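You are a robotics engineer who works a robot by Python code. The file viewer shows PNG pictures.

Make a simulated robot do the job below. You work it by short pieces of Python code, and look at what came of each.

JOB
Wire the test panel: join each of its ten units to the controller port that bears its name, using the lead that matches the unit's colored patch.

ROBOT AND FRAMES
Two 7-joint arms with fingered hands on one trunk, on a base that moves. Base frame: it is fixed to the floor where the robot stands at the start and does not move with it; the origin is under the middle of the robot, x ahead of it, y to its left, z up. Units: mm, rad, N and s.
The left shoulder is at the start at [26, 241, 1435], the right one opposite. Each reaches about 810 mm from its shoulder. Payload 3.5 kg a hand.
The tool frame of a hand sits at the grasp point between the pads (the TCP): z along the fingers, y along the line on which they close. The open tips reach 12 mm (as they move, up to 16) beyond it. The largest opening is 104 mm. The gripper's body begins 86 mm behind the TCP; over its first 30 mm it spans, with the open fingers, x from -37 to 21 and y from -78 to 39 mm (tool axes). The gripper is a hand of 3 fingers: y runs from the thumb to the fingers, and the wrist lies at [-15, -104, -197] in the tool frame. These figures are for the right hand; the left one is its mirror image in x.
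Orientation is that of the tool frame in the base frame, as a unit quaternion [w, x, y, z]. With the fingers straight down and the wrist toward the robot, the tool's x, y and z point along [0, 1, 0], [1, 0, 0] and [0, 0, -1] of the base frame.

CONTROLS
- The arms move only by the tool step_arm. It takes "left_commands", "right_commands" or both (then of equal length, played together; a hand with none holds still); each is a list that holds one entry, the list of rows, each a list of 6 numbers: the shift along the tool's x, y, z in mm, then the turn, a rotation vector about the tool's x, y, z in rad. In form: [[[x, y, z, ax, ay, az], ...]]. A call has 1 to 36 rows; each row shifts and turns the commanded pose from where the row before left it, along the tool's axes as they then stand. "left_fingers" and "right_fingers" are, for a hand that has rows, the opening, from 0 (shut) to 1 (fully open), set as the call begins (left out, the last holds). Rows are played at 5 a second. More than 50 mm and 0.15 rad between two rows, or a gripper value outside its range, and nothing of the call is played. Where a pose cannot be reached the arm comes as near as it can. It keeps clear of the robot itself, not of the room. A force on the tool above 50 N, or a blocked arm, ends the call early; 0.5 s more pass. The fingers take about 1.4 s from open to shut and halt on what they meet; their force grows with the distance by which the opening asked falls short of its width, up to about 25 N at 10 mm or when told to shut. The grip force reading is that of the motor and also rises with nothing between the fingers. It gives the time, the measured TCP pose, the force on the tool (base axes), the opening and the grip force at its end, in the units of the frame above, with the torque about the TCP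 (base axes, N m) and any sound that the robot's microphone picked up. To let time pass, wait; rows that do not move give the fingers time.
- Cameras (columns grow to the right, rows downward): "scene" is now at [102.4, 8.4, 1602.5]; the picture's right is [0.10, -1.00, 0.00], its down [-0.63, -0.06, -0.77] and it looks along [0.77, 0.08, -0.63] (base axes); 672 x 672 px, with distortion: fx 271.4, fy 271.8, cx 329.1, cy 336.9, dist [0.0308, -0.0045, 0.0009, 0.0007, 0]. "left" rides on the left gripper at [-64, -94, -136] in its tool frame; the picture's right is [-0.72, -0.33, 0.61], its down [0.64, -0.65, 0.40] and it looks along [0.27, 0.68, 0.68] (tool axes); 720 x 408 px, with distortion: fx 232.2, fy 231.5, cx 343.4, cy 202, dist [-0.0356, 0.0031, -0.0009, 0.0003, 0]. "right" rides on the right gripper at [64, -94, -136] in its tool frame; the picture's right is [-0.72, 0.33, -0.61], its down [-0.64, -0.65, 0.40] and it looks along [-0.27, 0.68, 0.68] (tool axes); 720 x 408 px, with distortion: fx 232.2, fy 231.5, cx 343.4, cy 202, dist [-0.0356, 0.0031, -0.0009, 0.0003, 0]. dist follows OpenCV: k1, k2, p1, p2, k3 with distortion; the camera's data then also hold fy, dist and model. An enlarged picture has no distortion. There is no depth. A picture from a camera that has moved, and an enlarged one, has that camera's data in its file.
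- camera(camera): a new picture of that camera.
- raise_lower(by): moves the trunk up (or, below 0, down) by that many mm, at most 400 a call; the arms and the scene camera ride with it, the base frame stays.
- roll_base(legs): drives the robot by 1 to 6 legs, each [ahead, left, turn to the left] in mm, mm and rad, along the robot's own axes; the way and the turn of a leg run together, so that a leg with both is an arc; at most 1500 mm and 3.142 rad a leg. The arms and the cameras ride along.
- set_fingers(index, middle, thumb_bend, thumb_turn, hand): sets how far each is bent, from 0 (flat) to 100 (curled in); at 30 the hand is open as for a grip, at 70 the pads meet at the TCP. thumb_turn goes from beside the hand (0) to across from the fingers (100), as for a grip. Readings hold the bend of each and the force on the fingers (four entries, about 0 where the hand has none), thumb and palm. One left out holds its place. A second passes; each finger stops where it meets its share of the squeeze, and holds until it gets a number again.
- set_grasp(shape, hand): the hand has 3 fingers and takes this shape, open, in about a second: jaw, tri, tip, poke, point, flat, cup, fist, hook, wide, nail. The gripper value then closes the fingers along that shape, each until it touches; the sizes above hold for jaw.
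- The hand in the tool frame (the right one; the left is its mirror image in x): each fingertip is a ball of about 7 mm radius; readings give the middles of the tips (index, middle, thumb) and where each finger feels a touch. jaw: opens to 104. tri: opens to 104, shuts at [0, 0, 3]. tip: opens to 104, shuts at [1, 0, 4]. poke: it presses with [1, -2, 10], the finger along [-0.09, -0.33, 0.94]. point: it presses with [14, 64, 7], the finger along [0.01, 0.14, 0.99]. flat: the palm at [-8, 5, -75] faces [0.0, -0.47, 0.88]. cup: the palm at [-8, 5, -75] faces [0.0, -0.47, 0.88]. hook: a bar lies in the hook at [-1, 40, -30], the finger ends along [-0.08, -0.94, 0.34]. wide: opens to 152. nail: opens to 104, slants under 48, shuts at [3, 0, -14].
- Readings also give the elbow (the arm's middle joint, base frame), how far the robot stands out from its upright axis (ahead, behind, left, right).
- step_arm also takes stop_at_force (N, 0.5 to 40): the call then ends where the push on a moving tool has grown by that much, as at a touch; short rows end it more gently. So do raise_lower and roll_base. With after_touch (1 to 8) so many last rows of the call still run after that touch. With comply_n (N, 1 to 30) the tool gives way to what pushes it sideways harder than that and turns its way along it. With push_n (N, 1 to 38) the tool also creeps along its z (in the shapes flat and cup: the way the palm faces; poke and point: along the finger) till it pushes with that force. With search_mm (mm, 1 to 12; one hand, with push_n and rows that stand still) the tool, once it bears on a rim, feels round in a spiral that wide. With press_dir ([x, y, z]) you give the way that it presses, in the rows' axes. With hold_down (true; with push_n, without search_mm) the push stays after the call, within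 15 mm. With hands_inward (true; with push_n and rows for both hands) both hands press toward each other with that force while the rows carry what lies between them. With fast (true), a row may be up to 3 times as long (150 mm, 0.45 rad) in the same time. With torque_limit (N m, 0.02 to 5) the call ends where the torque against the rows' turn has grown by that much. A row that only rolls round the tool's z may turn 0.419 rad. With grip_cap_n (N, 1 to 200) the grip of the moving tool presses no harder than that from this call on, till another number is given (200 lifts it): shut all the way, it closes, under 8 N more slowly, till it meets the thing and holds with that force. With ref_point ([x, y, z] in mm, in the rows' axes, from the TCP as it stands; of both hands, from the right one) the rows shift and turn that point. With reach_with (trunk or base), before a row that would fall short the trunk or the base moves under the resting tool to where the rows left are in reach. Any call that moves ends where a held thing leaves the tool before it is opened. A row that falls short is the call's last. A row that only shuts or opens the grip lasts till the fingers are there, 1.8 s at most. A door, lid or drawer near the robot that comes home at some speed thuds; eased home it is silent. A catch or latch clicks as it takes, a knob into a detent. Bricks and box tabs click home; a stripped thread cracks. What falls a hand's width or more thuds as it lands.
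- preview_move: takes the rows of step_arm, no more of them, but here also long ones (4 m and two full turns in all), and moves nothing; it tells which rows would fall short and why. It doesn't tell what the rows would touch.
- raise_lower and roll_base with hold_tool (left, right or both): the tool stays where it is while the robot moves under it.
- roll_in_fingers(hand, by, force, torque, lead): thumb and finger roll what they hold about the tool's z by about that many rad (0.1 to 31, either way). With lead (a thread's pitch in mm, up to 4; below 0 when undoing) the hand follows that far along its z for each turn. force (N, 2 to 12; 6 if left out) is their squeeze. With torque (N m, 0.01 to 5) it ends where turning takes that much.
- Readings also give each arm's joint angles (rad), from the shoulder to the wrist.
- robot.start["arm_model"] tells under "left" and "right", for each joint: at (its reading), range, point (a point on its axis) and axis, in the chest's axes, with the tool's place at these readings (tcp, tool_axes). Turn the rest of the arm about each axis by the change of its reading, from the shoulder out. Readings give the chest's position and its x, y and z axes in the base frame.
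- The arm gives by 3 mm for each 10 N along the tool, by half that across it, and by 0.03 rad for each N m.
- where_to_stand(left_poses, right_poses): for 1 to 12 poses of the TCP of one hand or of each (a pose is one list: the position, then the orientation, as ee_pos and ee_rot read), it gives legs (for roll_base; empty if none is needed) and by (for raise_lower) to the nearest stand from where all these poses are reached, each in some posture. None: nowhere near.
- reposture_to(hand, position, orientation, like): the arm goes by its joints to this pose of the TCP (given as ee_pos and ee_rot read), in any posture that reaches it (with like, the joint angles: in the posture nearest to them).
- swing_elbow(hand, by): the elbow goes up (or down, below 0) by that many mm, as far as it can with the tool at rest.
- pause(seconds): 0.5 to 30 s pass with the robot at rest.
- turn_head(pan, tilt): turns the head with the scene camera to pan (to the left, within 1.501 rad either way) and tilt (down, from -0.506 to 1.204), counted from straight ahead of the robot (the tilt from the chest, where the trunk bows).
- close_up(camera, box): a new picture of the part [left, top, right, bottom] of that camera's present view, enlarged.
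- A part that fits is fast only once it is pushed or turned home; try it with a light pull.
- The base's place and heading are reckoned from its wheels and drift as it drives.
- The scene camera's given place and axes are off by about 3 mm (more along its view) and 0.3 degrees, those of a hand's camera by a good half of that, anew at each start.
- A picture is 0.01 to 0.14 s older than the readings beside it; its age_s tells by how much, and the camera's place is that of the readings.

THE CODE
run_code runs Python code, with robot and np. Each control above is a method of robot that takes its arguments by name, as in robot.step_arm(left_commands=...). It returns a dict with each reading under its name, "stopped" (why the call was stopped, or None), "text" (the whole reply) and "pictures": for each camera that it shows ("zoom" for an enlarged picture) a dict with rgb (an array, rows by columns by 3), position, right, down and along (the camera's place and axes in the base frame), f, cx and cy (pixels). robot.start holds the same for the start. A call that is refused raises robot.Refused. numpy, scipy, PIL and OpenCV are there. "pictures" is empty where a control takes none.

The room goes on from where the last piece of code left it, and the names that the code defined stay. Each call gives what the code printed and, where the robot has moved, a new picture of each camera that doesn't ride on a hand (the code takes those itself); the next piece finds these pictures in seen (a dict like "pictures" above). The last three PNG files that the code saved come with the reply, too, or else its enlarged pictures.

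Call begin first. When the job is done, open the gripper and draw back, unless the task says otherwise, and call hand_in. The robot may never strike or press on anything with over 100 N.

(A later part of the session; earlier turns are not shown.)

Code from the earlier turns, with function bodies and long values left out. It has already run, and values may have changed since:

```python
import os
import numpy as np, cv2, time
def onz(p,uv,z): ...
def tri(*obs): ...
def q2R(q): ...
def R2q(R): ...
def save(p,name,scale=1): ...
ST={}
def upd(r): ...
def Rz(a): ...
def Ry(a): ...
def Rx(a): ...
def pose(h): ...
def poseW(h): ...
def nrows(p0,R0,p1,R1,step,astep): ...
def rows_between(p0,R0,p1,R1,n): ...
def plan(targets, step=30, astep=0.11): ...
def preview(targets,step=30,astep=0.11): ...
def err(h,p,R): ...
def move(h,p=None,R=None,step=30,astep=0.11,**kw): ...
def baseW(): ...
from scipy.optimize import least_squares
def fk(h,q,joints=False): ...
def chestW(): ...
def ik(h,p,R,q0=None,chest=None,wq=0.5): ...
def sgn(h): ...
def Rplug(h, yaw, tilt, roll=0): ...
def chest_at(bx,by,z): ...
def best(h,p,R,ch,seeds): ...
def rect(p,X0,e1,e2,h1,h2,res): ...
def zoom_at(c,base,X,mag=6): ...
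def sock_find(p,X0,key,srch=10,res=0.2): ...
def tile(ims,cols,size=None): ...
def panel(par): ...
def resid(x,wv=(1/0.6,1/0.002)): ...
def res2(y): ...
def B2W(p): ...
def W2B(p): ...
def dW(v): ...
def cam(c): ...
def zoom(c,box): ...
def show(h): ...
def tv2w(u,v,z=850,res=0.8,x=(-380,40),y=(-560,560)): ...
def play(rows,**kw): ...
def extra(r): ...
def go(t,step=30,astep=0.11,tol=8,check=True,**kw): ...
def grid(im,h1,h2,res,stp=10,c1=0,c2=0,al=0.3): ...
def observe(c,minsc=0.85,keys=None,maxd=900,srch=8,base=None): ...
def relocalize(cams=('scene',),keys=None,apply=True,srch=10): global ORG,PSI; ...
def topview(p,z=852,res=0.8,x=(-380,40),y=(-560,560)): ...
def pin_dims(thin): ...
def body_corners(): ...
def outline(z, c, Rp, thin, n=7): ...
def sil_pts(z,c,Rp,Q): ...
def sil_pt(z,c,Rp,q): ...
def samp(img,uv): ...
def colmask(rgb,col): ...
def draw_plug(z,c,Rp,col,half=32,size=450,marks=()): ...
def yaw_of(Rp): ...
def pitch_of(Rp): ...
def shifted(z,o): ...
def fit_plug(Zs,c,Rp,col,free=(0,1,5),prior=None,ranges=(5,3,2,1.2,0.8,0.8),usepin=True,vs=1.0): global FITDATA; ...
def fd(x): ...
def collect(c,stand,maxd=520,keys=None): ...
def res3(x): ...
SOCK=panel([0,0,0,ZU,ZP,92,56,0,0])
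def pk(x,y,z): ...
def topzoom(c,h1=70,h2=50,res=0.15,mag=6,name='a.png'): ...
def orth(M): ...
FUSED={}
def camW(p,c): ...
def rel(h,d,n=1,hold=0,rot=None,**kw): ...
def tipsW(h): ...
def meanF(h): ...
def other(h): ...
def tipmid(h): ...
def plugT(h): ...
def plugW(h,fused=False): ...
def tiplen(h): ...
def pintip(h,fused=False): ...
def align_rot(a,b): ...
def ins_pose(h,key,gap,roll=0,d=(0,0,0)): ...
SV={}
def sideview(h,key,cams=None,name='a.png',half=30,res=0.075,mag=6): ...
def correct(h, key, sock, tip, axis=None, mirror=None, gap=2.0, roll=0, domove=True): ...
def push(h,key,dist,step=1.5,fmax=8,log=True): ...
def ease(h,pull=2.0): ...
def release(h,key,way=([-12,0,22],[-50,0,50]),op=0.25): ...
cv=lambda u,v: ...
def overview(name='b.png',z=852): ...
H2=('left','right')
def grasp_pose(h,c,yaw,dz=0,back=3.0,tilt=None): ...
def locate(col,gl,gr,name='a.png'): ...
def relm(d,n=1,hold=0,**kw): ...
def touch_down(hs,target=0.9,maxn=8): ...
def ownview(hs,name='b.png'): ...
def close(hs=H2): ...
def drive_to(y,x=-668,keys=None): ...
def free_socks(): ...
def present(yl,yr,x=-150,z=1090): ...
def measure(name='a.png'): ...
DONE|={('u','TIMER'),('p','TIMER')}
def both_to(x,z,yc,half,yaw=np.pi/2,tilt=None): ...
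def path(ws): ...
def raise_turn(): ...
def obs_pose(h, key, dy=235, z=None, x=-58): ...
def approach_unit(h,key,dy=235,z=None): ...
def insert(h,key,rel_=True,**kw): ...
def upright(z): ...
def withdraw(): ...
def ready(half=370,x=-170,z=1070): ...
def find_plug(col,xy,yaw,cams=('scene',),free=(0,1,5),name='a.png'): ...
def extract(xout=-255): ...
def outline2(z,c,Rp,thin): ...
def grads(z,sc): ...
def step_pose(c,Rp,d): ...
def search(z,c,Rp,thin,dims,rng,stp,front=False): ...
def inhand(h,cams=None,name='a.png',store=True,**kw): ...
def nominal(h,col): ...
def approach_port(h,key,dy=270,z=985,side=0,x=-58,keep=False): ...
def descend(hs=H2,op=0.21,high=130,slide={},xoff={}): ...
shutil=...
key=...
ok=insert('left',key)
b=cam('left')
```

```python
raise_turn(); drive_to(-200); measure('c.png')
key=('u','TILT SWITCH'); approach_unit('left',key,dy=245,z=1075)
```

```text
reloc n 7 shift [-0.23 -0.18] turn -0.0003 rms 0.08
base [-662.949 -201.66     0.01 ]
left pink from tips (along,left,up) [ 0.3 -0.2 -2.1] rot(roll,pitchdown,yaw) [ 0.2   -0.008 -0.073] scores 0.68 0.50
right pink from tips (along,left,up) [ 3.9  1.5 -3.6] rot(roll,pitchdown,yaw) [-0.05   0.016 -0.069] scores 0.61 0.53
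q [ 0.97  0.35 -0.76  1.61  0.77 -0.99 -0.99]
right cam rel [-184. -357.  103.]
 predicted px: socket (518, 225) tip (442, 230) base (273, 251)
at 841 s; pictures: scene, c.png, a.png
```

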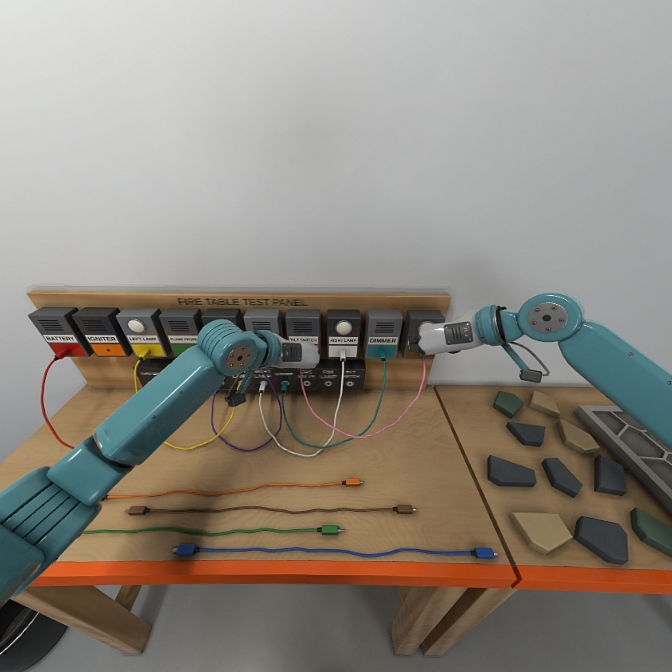

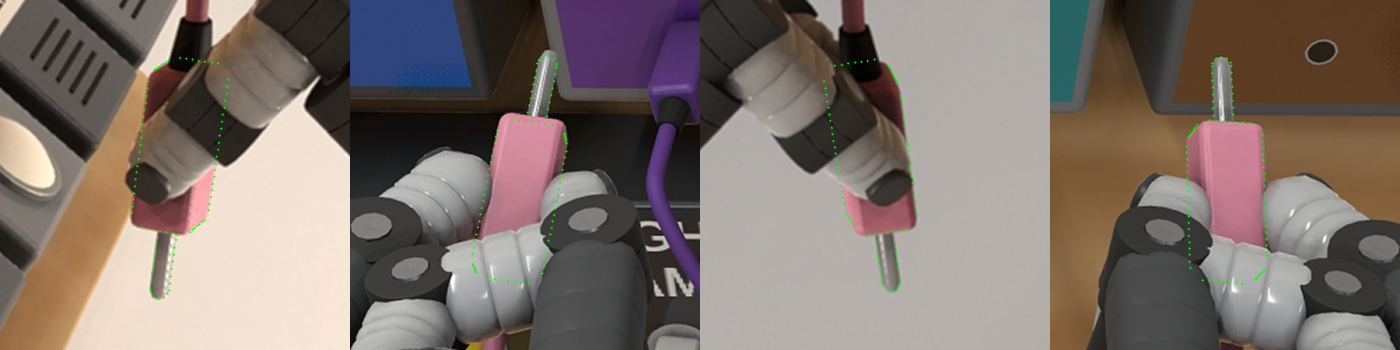

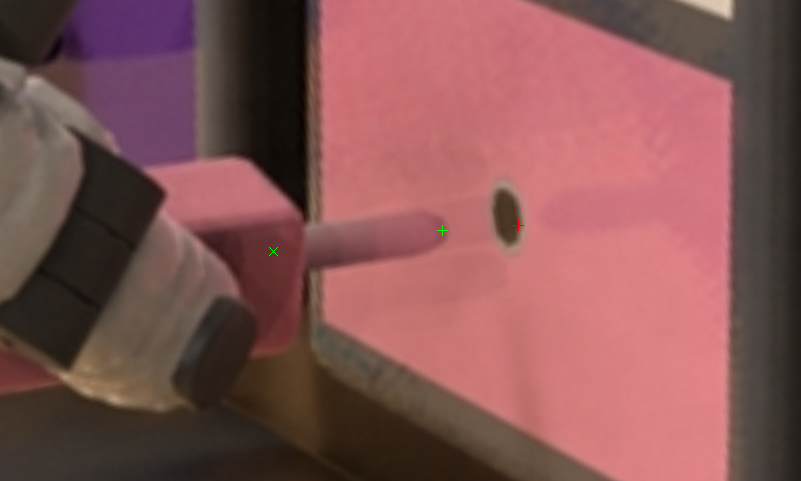

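```python
correct('left',key,(507,217),(449,229),(305,248),(546,214))
ok=insert('left',key)
if ok:
    shutil.copy('a.png','c.png')
    key=('p','TILT SWITCH'); approach_port('right',key,z=990,dy=280,side=-14)
```

```text
tip rel socket [-4.32  1.46 -0.72] model change [ 1.71  0.51 -0.8 ] pitch up 0.008 yaw -0.0
NOTE ['heard: snap']
-1.3:0 -0.2:0 1.2:1 2.1:1 4.3:2 3.3:2 6.5:2 8.4:4 8.6:6 9.3:7 9.8:8 10.8:10 13.1:8 13.6:8 15.1:11 15.4:13 15.4:16 last F [-15.6, 0.1, 0.0] snap True
eased: F [ 1.1 -1.3 -0.2]
tip depth under pull [11.8  0.3 -1.5]
right cam rel [-184. -357.  103.]
 predicted px: socket (324, 141) tip (18, -229) base (-98, -220)
left cam rel [-222.   81.   97.]
 predicted px: socket (222, 120) tip (351, -183) base (412, -149)
q [ 0.94  0.45 -1.02  1.43  1.   -0.61 -1.2 ]
left cam rel [-188.  392.  122.]
 predicted px: socket (280, 224) tip (329, 227) base (499, 249)
at 896 s; pictures: scene, c.png, a.png, b.png
```

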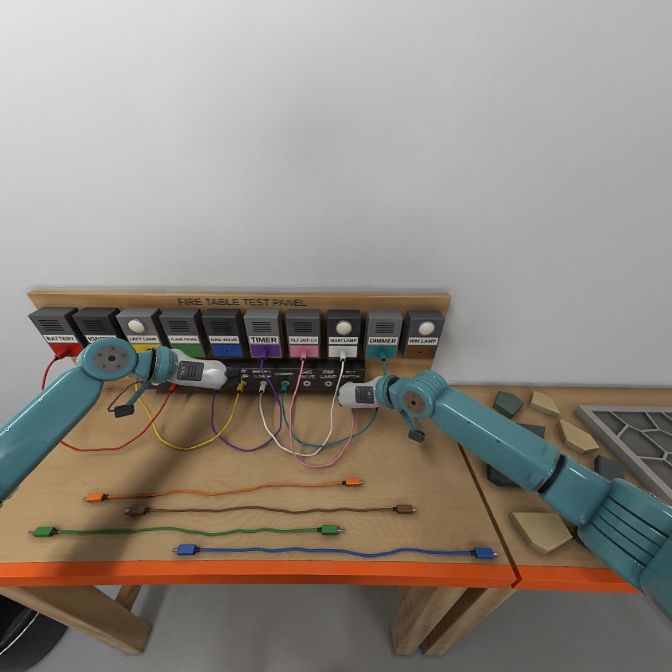

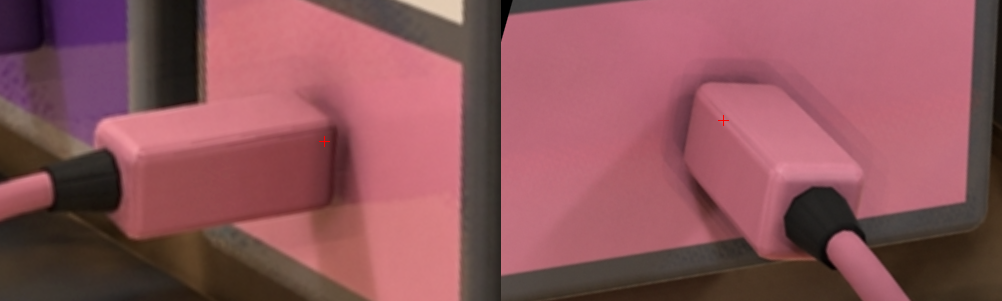

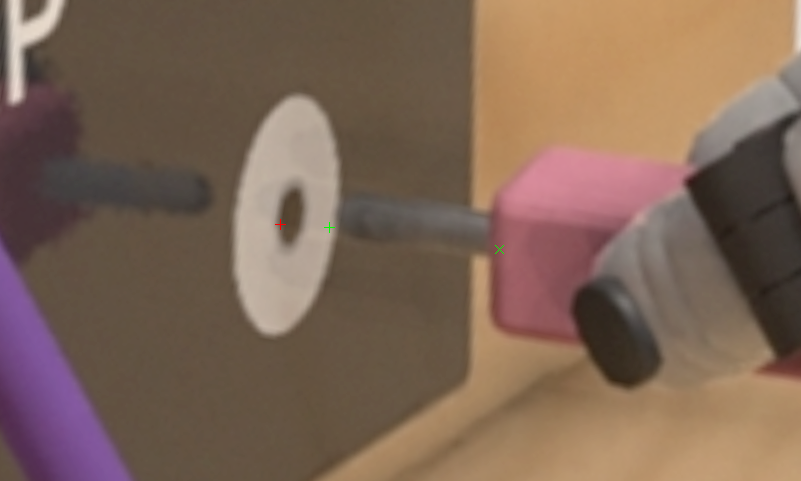

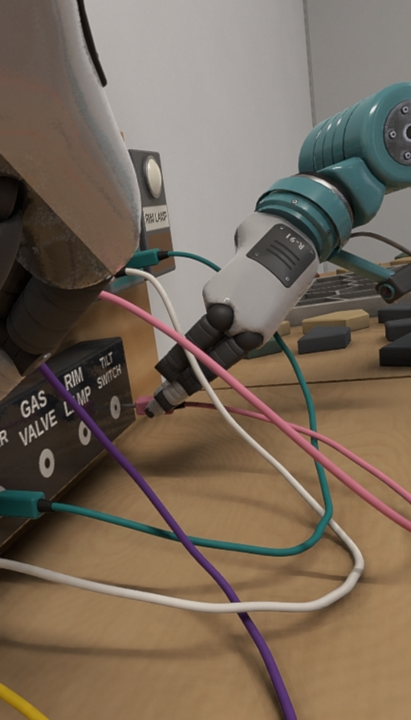

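```python
correct('right',key,(286,216),(337,213),(490,233),(215,194))
ok=insert('right',key)
if ok:
    withdraw(); ready(); drive_to(0,keys=[k for k in SOCK if k not in DONE]); overview()
    locate('orange',(-251,244,1.63),(-224,-247,-1.52),name='c.png')
```

```text
tip rel socket [-5.19  1.64  1.34] model change [-1.18  1.93  1.1 ] pitch up 0.008 yaw -0.004
NOTE ['heard: snap']
-2.8:0 -2.0:-0 -1.2:0 1.2:0 1.3:2 4.4:3 5.0:4 4.5:3 7.3:4 6.3:5 7.9:7 7.5:8 8.0:9 9.2:11 12.9:9 14.4:10 14.7:12 14.1:14 last F [-13.7, -0.6, 1.0] snap True
eased: F [2.3 0.4 0.4]
tip depth under pull [13.3  1.5  0.3]
left cam rel [-186.  393.  122.]
 predicted px: socket (175, 140) tip (459, -257) base (576, -248)
right cam rel [-206. -102.   96.]
 predicted px: socket (287, 121) tip (124, -230) base (47, -200)
left elbow lowered 1087.6 [ 0.51  0.96  0.06  1.95  1.37 -1.39 -1.09]
right elbow lowered 1079.9 [ 0.43  0.94  0.16  1.96  1.37 -1.41 -1.12]
reloc n 7 shift [ 0.07 -0.24] turn -0.0005 rms 0.05
base [-669.844   -0.695    0.005]
orange c [-252.8  244.   855.4] yaw 1.628 [(72, 86, [0.0, -0.0])]
orange c [-224.6 -247.1  855.4] yaw -1.506 [(65, 85, [0.0, -0.0])]
at 935 s; pictures: scene, a.png, b.png, c.png
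```

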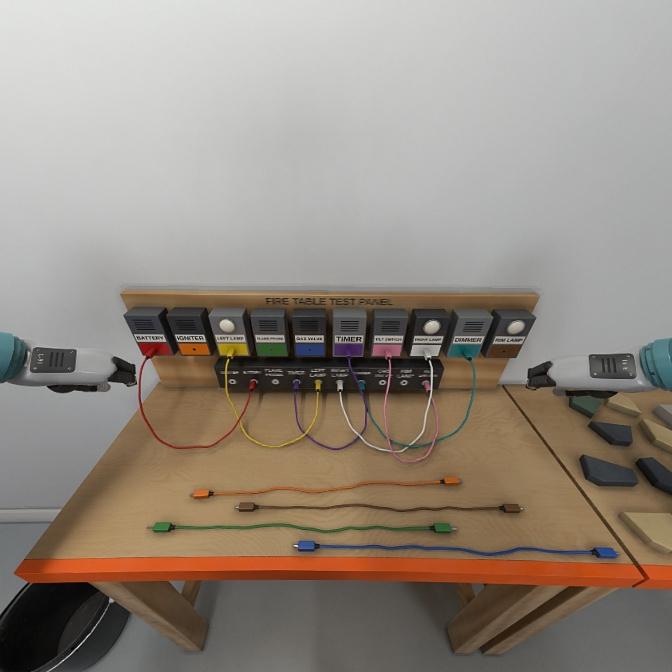

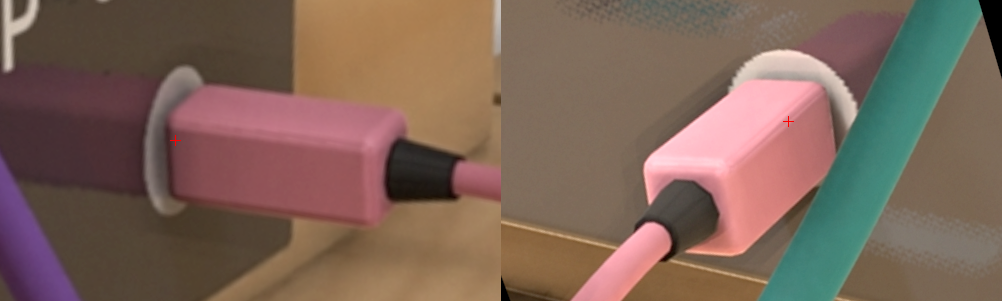

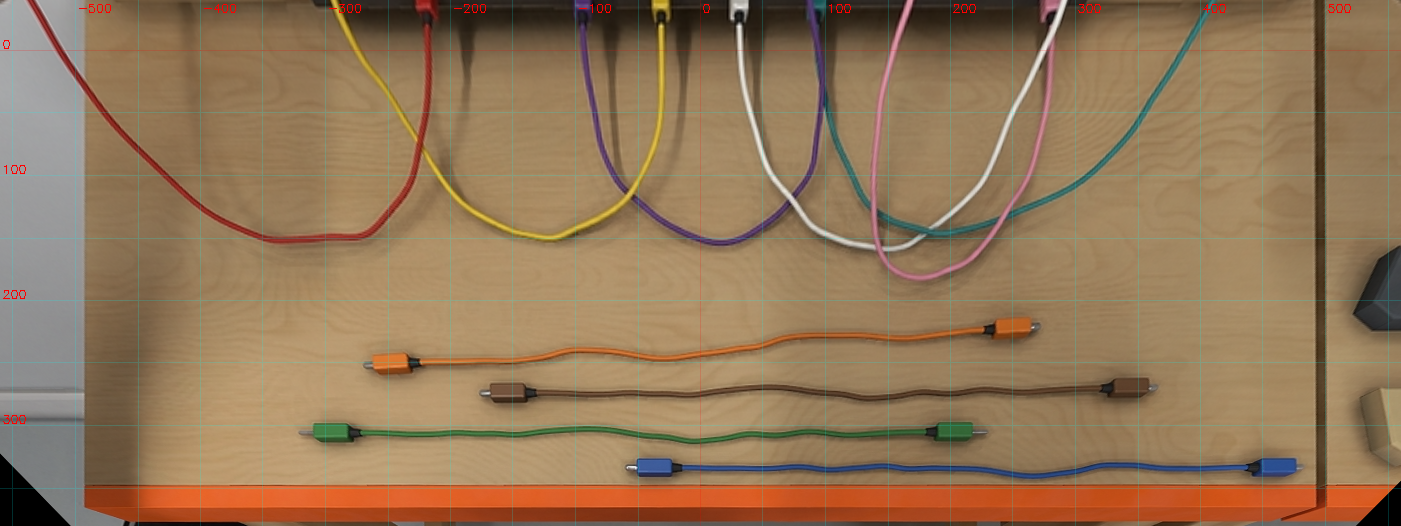

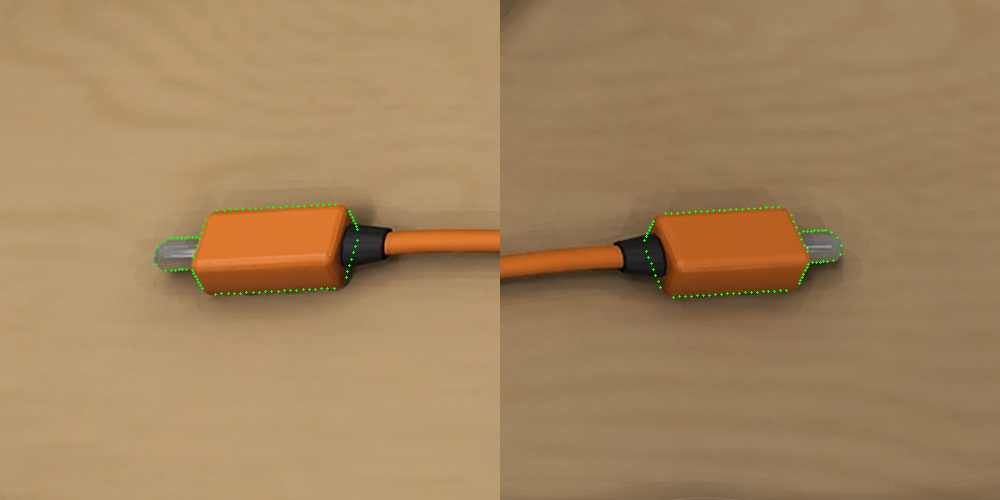

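```python
def free_socks(): return [k for k in SOCK if k not in DONE]
def raise_turn():
    bx,yb,_=baseW(); db=bx+668; yc=(poseW('left')[0][1]+poseW('right')[0][1])/2
    go(path([both_to(-220+db,1000,(yc+yb)/2,205,0.9),both_to(-180+db,1060,yb,165,0.3,1.1),both_to(-150+db,1090,yb,145,0,1.45)]),step=20,astep=0.09)
drive_to(0,x=-720)
locate('orange',(-252,244,1.63),(-224,-247,-1.51),name='/tmp/x.png'); os.remove('/tmp/x.png')
descend(op=0.235,high=100)
```

```text
reloc n 7 shift [-0.27  0.78] turn 0.0011 rms 0.27
base [-724.531   -0.09     0.011]
orange c [-252.9  243.9  855.4] yaw 1.628 [(73, 87, [0.0, -0.0])]
orange c [-224.6 -246.9  855.4] yaw -1.507 [(71, 85, [0.0, -0.0])]
left touch [[-231.1, 242.3, 857.5], [-269.2, 239.2, 858.0]] [-0.4  0.5  3.2]
right touch [[-203.6, -241.1, 858.0], [-242.9, -244.2, 858.1]] [0.1 0.1 1.9]
left q [ 0.42  0.19 -0.73  1.73 -0.68 -1.74  0.28] elbow [-554.  277.  955.]
right q [ 0.45  0.24 -0.73  1.72 -0.59 -1.64  0.24] elbow [-541. -294.  962.]
at 954 s; pictures: scene, b.png
```

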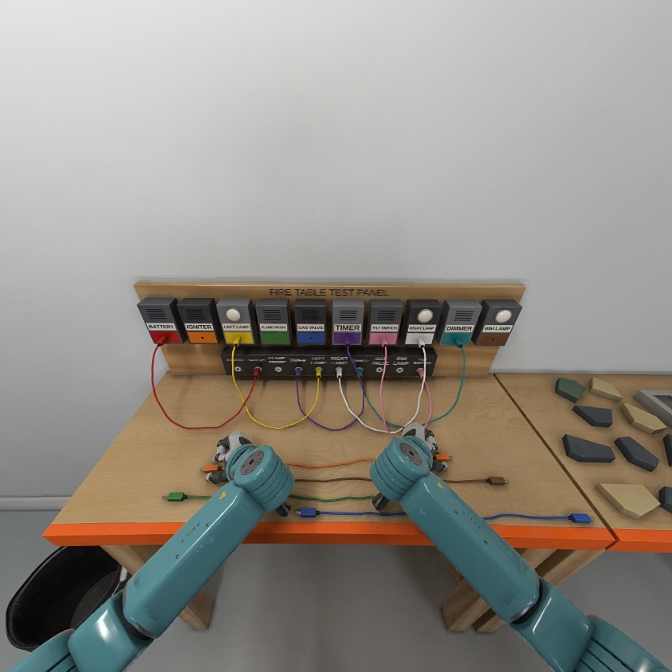

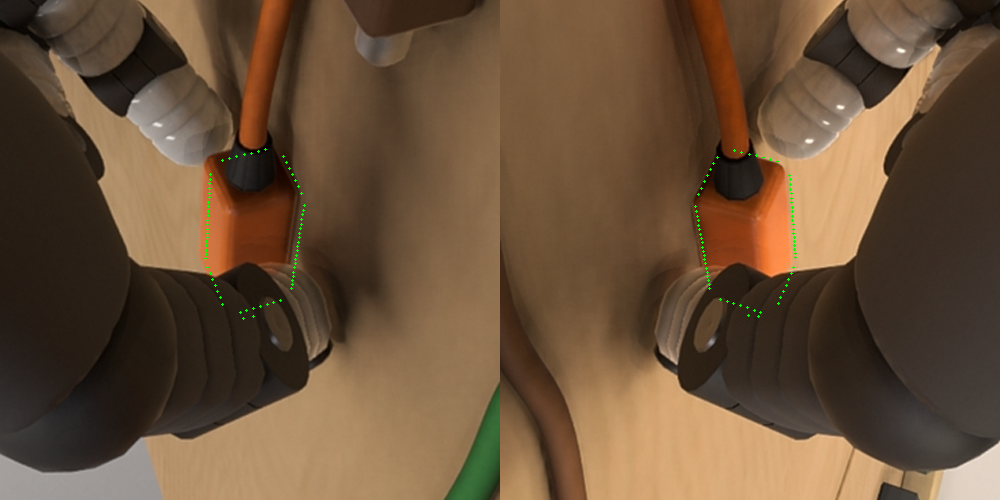

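```python
close(); extract(xout=-275); raise_turn(); drive_to(280); measure('c.png')
key=('u','IGNITER'); approach_unit('left',key,dy=245,z=1075)
```

```text
left open 5.0 grip 25.0 [-1.1, 9.5, 3.7] [0.9, -10.3, 2.2] [0.6 0.2 4.1]
right open 12.6 grip 25.4 [1.4, 10.8, 2.2] [0.3, -6.9, -0.2] [ 0.2 -0.   2.8]
left open 6.1 grip 11.5 F [-0.5 -0.5 -0.6]
right open 12.8 grip 11.3 F [-0.2  0.5 -0.4]
reloc n 6 shift [0.25 0.12] turn -0.0001 rms 0.11
base [-666.836  279.307    0.01 ]
left orange from tips (along,left,up) [ 2.7 -0.2 -3.8] rot(roll,pitchdown,yaw) [0.1   0.008 0.06 ] scores 0.59 0.57
right orange from tips (along,left,up) [ 7.2 -0.8 -0.8] rot(roll,pitchdown,yaw) [-0.101 -0.032 -0.022] scores 0.68 0.55
q [ 1.06  0.38 -0.86  1.54  0.96 -0.92 -1.12]
right cam rel [-185. -356.  103.]
 predicted px: socket (518, 225) tip (430, 219) base (315, 234)
at 976 s; pictures: scene, c.png, a.png
```

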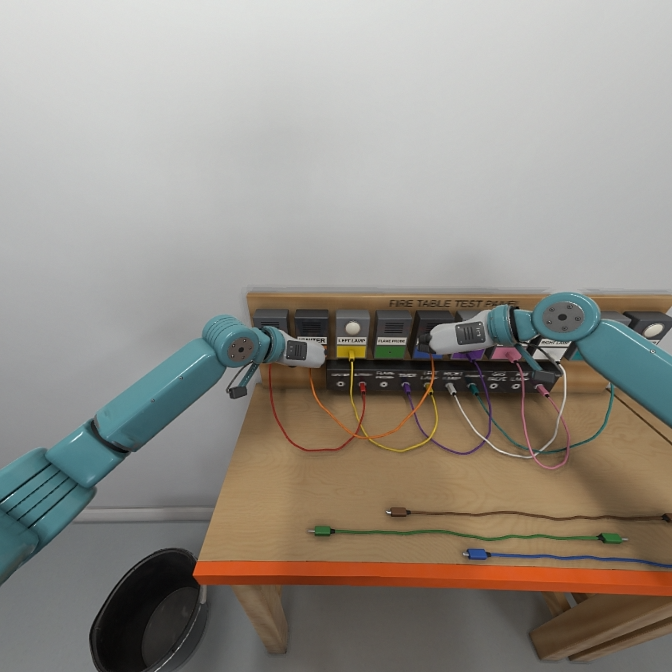

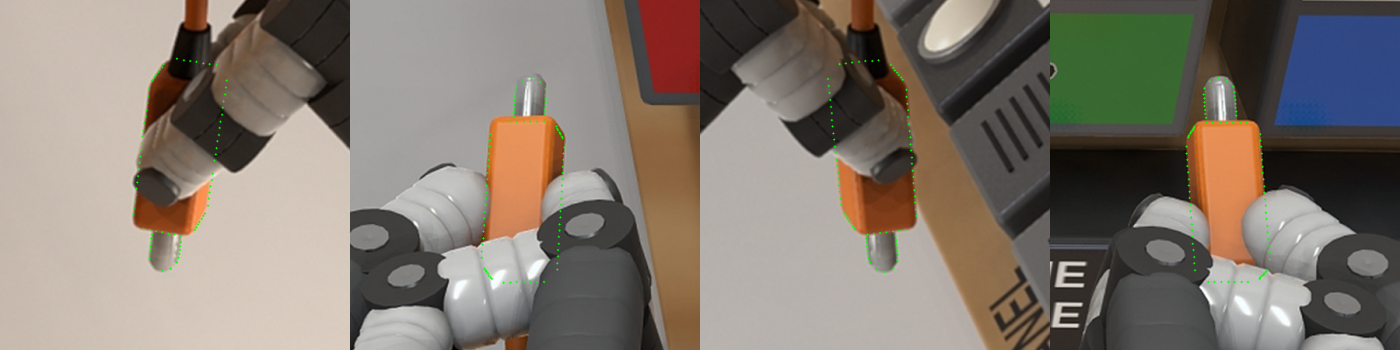

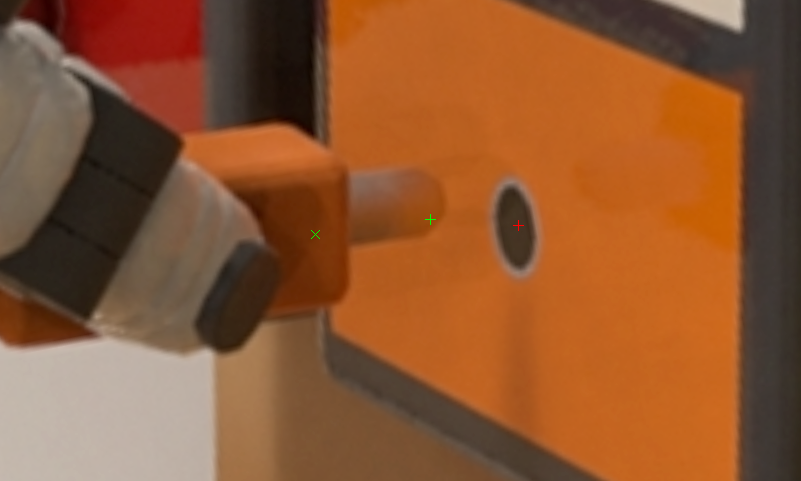

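```python
correct('left',key,(516,227),(446,200),(350,213),(580,180))
ok=insert('left',key)
if ok:
    shutil.copy('a.png','c.png')
    key=('p','IGNITER'); approach_port('right',key,z=950,dy=270,side=16)
```

```text
tip rel socket [-5.97  0.34  2.77] model change [1.41 0.1  1.52] pitch up 0.018 yaw -0.002
NOTE ['heard: snap']
0.8:-0 1.0:0 3.0:0 4.6:1 3.3:3 3.7:5 5.2:6 5.8:8 6.2:8 8.3:11 9.5:8 10.4:10 11.3:12 11.8:15 last F [-14.6, -1.1, -0.2] snap True
eased: F [ 2.5 -0.6  0.3]
tip depth under pull [11.  -1.3 -0. ]
right cam rel [-185. -356.  103.]
 predicted px: socket (324, 140) tip (31, -270) base (-48, -265)
left cam rel [-206.  100.  101.]
 predicted px: socket (214, 120) tip (385, -229) base (436, -207)
q [ 1.03  0.4  -1.13  1.39  0.9  -0.61 -0.99]
left cam rel [-186.  383.   86.]
 predicted px: socket (280, 229) tip (347, 228) base (462, 239)
at 1024 s; pictures: scene, c.png, a.png, b.png
```

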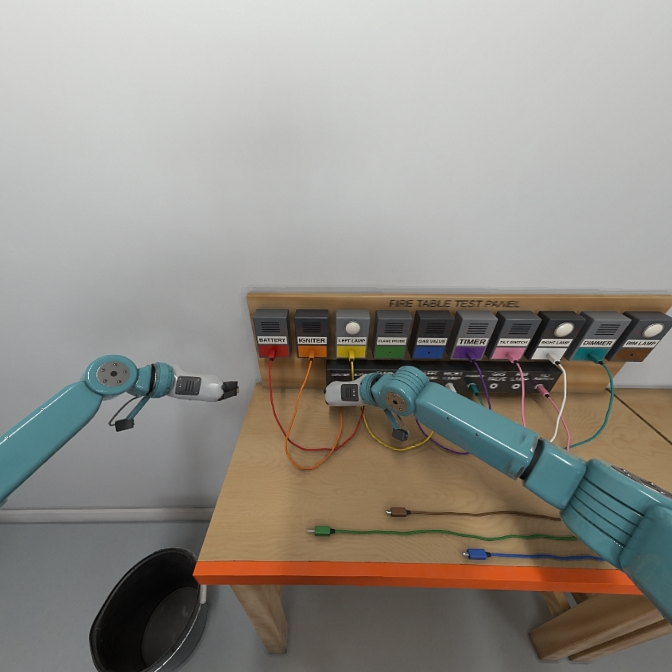

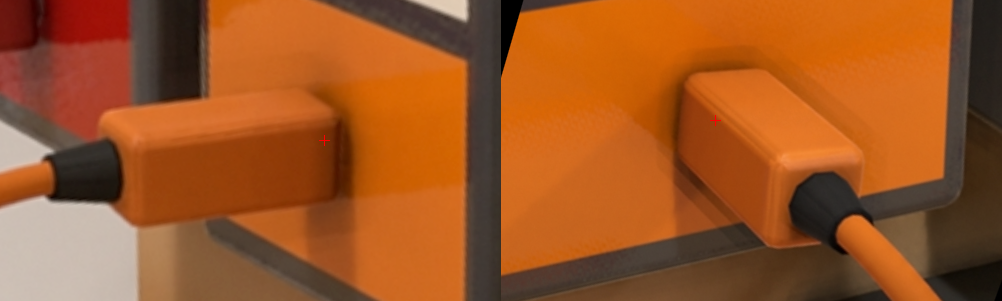

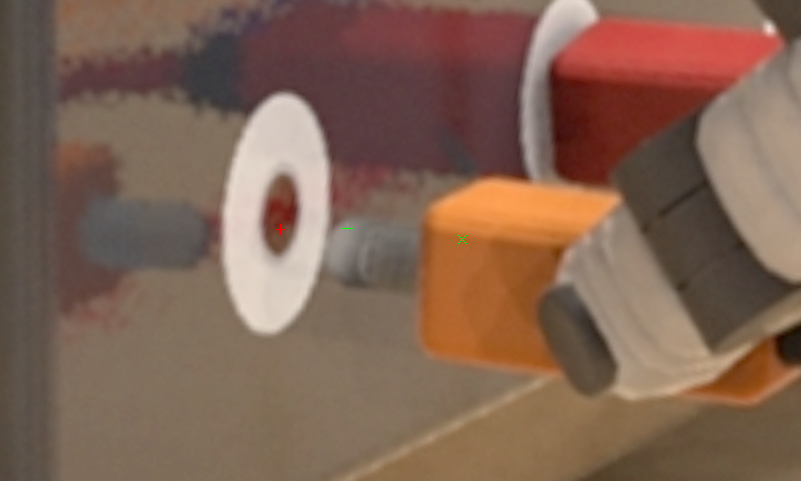

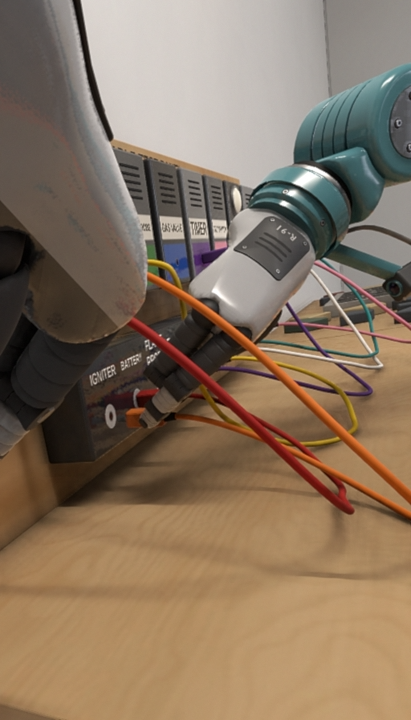

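```python
print(ST['right_fingertips'],ST['right_grip_force'],ST.get('right_touch'))
correct('right',key,(276,214),(327,251),(418,263),(213,236),gap=4)
sideview('right',key,cams=('left','right'),res=0.085)
```

```text
[[0.6, 9.5, 2.5], [-9.2, -2.6, -58.7], [1.7, -8.6, 1.8]] 10.8 [[0.8, 6.2, 2.4], None, [1.3, -6.1, 1.9]]
tip rel socket [-5.03  1.11 -2.14] model change [ 0.78  0.61 -2.79] pitch up 0.042 yaw 0.001
left cam rel [-186.  383.   86.]
 predicted px: socket (247, 202) tip (298, 227) base (400, 236)
right cam rel [-173.  -94.   58.]
 predicted px: socket (409, 182) tip (386, 216) base (330, 245)
at 1025 s; pictures: scene, a.png
```

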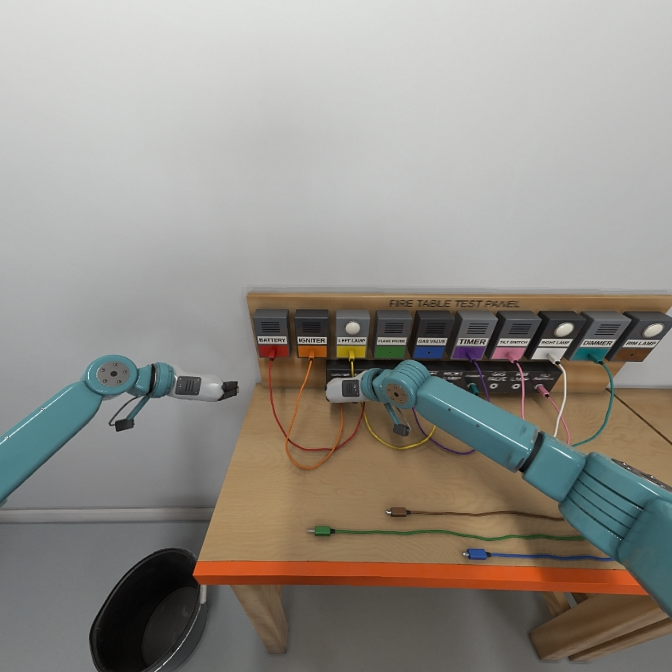

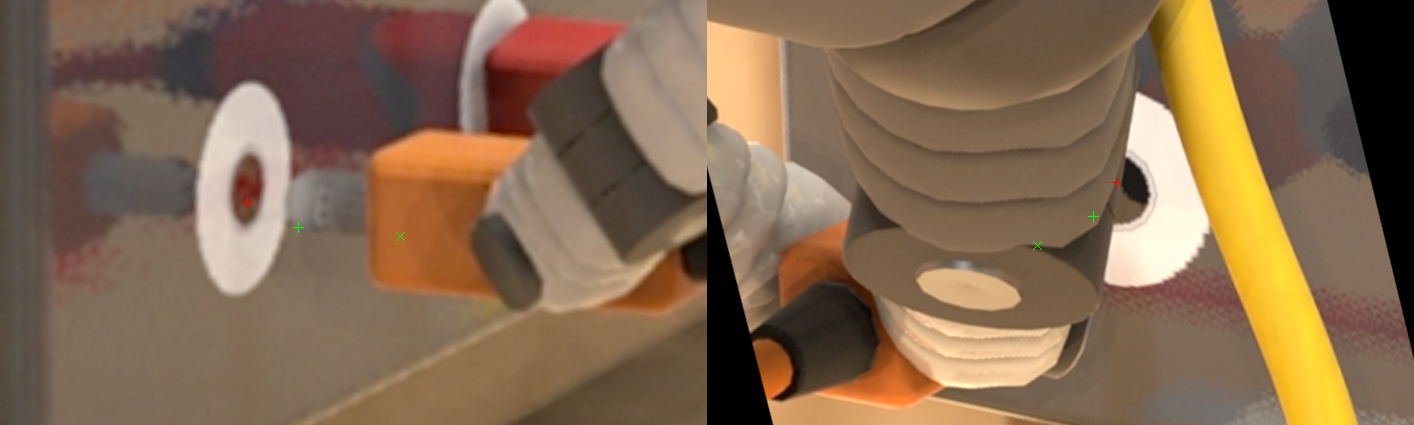

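```python
correct('right',key,(244,189),(286,197),(368,204.5),(201,187))
ok=insert('right',key)
if ok:
    withdraw(); ready(); drive_to(-95,x=-745); overview()
    locate('brown',(-275,153),(-271,-343),name='c.png')
```

```text
tip rel socket [-4.29  0.12 -0.27] model change [0.46 0.37 1.53] pitch up 0.002 yaw -0.001
0.8:0 1.4:1 2.6:2 3.6:3 3.7:4 5.5:6 6.5:6 5.6:8 6.0:10 5.9:13 6.3:14 7.6:16 7.7:17 last F [-17.3, 1.2, 1.7] snap False
left cam rel [-187.  383.   86.]
 predicted px: socket (280, 228) tip (148, 252) base (261, 263)
at 1036 s; pictures: scene, a.png
```

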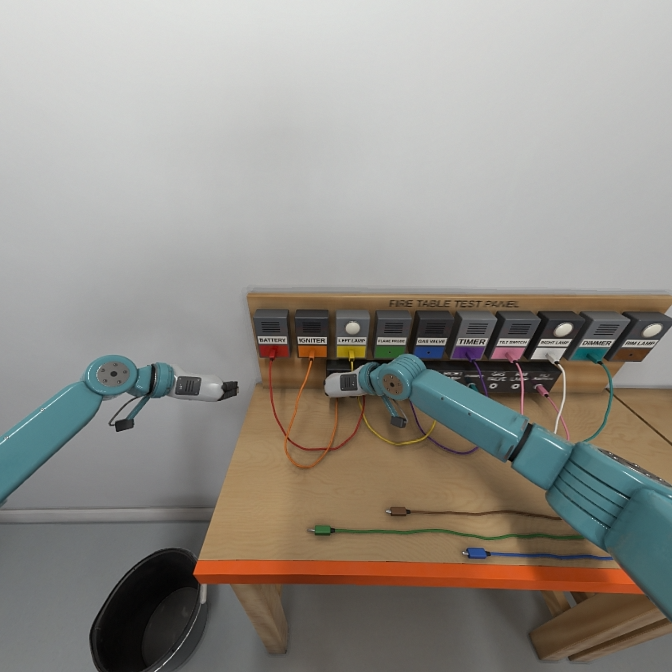

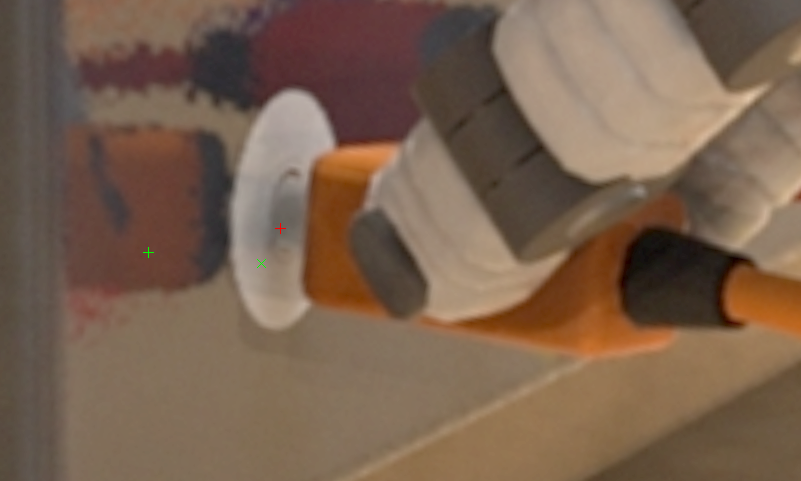

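```python
print(ST['right_fingertips'],ST['right_grip_force'],ST.get('right_touch'))
r=rel('right',[-5.5,0.3,1.0],n=3,hold=2); print(meanF('right'))
r=rel('right',[0,0.2,1.6],n=2,hold=2); print(meanF('right'))
sideview('right',key,cams=('left','right'),res=0.085)
```

```text
[[0.8, 10.8, 4.4], [-9.2, -2.6, -58.7], [5.6, -5.4, 2.0]] 25.1 [[2.3, 6.6, 2.8], None, [6.1, -4.4, 2.0]]
[-7.055  0.105  0.2  ]
[-6.175  1.384 -0.27 ]
left cam rel [-186.  384.   85.]
 predicted px: socket (247, 202) tip (131, 193) base (231, 202)
right cam rel [-159.  -92.   62.]
 predicted px: socket (412, 179) tip (411, 134) base (358, 162)
at 1038 s; pictures: scene, a.png
```

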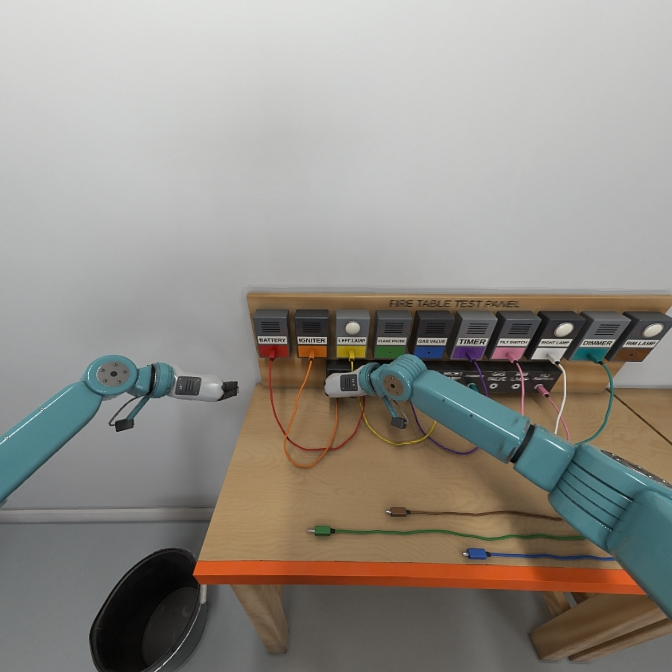

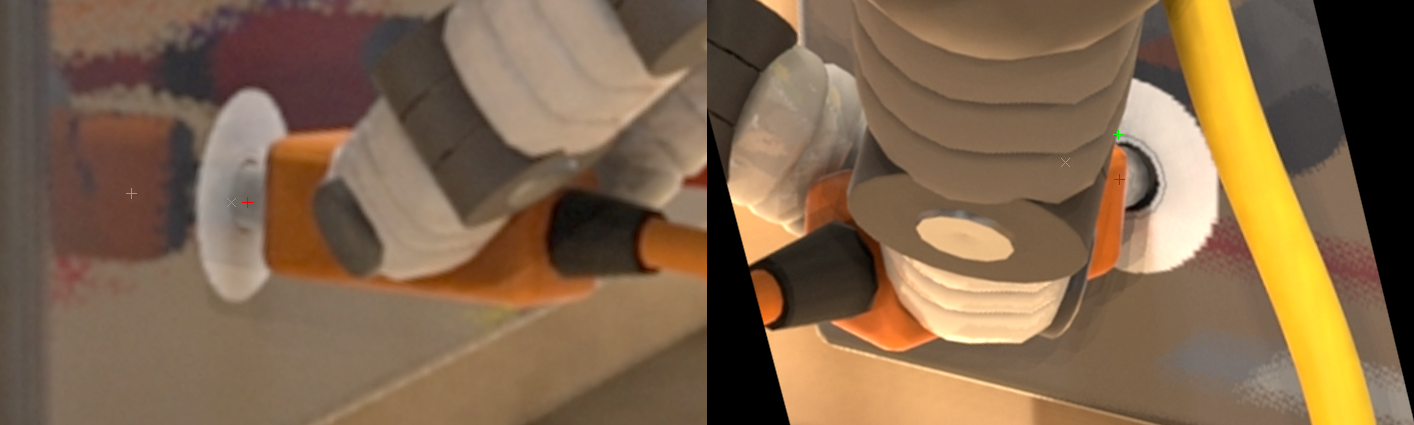

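```python
src=open('lib11.py').read().replace("if 'px' not in SV: SV['px']=px","SV.setdefault('px',px); SV.setdefault('pxs',[]).append(px)").replace("print(' predicted px: socket'","0 and print(' predicted px: socket'")
open('lib11.py','w').write(src); i=src.index('def correct'); exec(src[:i])
sideview('right',key,cams=('left','right'),res=0.085,name=None)
def tri_px(obs,socks,key):
    S=SOCK[key]; f=lambda X:np.concatenate([px(X)-px(S)+np.array(s)-np.array(o) for px,o,s in zip(SV['pxs'],obs,socks)])
    s=least_squares(f,S+[-30,0,0]); return s.x-S,s.fun.round(1)
print(tri_px([(650,243),(62,297)],[(243,195),(1134-707,176)],key))
print(tri_px([(575,232),(135,287)],[(243,195),(1134-707,176)],key))
print(tipsW('right')-SOCK[key],ST['right_fingertips'],ST.get('right_touch'))
s=cam('scene'); save(zoom_at('scene',s,SOCK[key]+[-30,0,0],10),'a.png')
```

```text
left cam rel [-186.  384.   85.]
right cam rel [-159.  -92.   62.]
(array([-40.61 ,   8.2  ,   1.006]), array([ 0.2,  0.4,  0.1, -0.4]))
(array([-33.664,   6.503,   0.364]), array([ 3.4,  7.7,  1.9, -7.7]))
[[-21.005  12.759   6.741]
 [-25.954  -3.167   4.198]] [[0.2, 10.6, 3.8], [-9.2, -2.6, -58.7], [5.8, -5.2, 1.9]] [[1.6, 6.9, 3.2], None, [5.2, -3.5, 1.8]]
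at 1038 s; pictures: a.png
```

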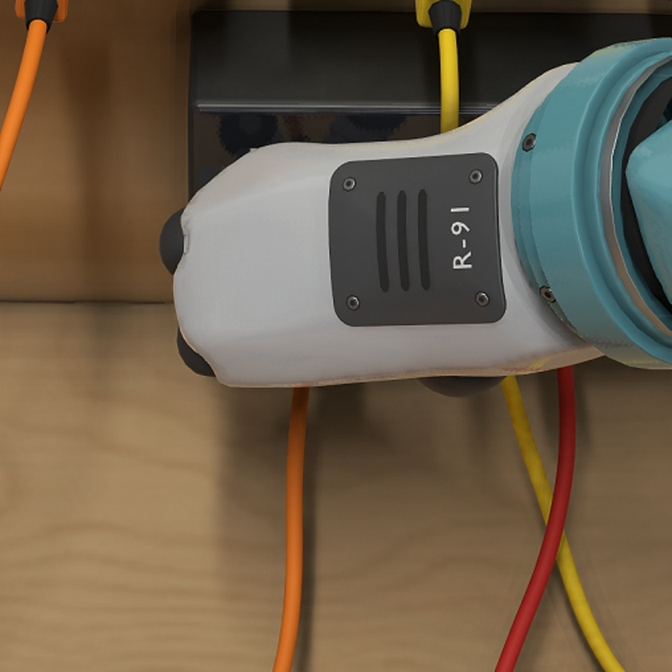

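```python
r=rel('right',[-1.5,0,0],hold=2); print(meanF('right'))
cam('right'); p,R=FUSED['right']; S=SOCK[key]; Q=Rz(0.19)
rows=[]; pp,RR_=p,R
for i in range(1,7):
    Qi=Rz(0.19*i/6); pn,Rn=S+Qi@(p-S),Qi@R; rows+=rows_between(pp,RR_,pn,Rn,1); pp,RR_=pn,Rn
r=play({'right':rows+[[0.]*6]*2},stop_at_force=6); print(meanF('right'),ST['right_fingertips'])
sideview('right',key,cams=('left','right'),res=0.085)
```

```text
[-4.811  0.644 -0.71 ]
[-4.513  0.304 -0.08 ] [[0.2, 10.6, 3.8], [-9.2, -2.6, -58.7], [6.1, -5.1, 1.6]]
left cam rel [-186.  384.   85.]
right cam rel [-140. -119.   63.]
at 1041 s; pictures: scene, a.png
```

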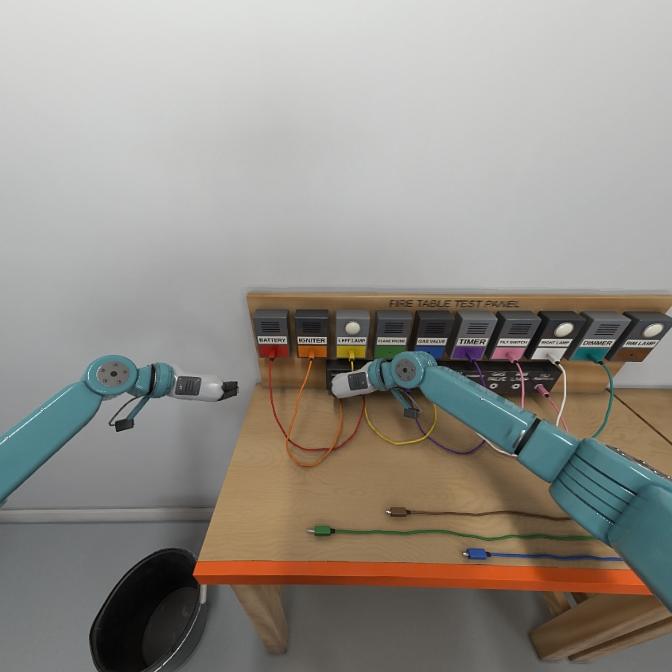

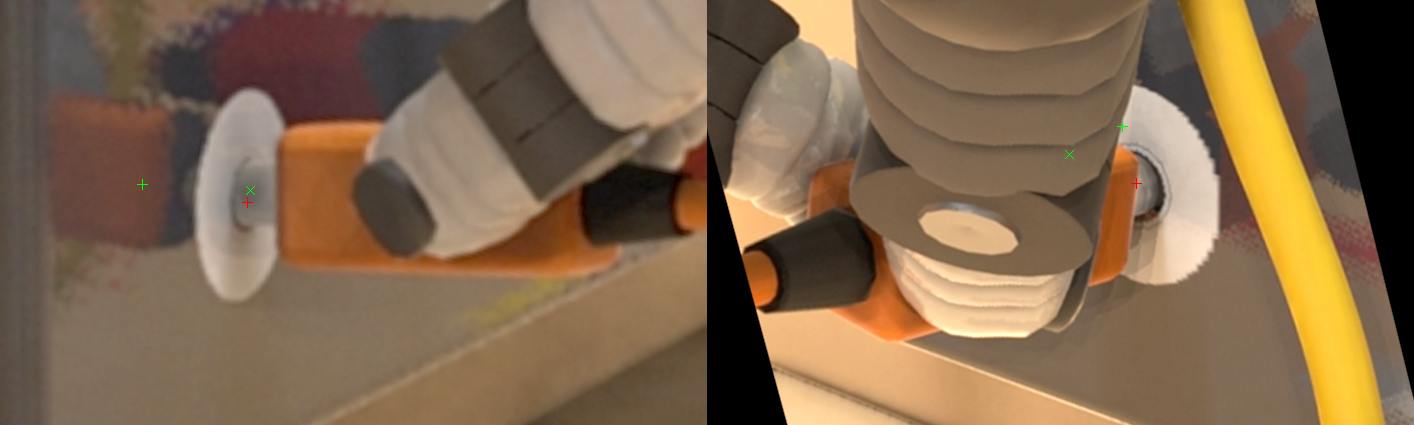

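```python
e,res_=tri_px([(679,205),(55,279)],[(243,195),(441,183)],key); print(e,res_)
d=np.array([0,-e[1]*0.58,-e[2]*0.58]); print(d)
r=rel('right',d,n=2,hold=2); print(meanF('right'))
snap=False
for i in range(9):
    r=rel('right',[1.3,0,0],hold=2); f=meanF('right'); snap|='snap' in r['text']; print(f.round(1),(tipsW('right')-SOCK[key]).round(1).tolist(),ST['right_fingertips'][2])
    if -f[0]>(13 if snap else 14.5): break
print(snap)
sideview('right',key,cams=('left','right'),res=0.085)
```

```text
[-41.207   2.851   2.881] [ 2.4  4.5  1.5 -4.4]
[ 0.    -1.654 -1.671]
[-4.851  1.956  0.46 ]
[-6.5  1.5  0.7] [[-24.2, 8.4, 5.0], [-26.4, -8.2, 2.4]] [6.1, -5.1, 1.6]
[-8.2  1.1  0.8] [[-23.1, 7.9, 6.3], [-25.3, -8.6, 3.8]] [6.1, -5.1, 1.6]
[-9.4  2.3  1.1] [[-22.2, 8.6, 5.7], [-24.3, -8.6, 3.5]] [5.9, -5.7, 1.4]
[-11.1   1.7   2.6] [[-20.6, 8.3, 6.3], [-22.7, -8.9, 4.1]] [5.9, -5.7, 1.4]
NOTE ['heard: snap']
[-8.3  2.5  1.5] [[-18.5, 8.5, 5.6], [-20.6, -8.6, 3.4]] [5.9, -5.7, 1.4]
[-9.3  2.7  1.1] [[-18.1, 8.5, 5.3], [-20.2, -8.7, 3.1]] [5.9, -5.7, 1.4]
[-11.7   2.2   1.3] [[-18.1, 8.0, 7.2], [-20.1, -9.1, 5.0]] [5.9, -5.7, 1.4]
[-13.1   0.2   2.4] [[-17.9, 8.3, 7.1], [-19.9, -8.9, 4.9]] [5.9, -5.7, 1.4]
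True
left cam rel [-187.  384.   85.]
right cam rel [-133. -121.   63.]
at 1048 s; pictures: scene, a.png
```

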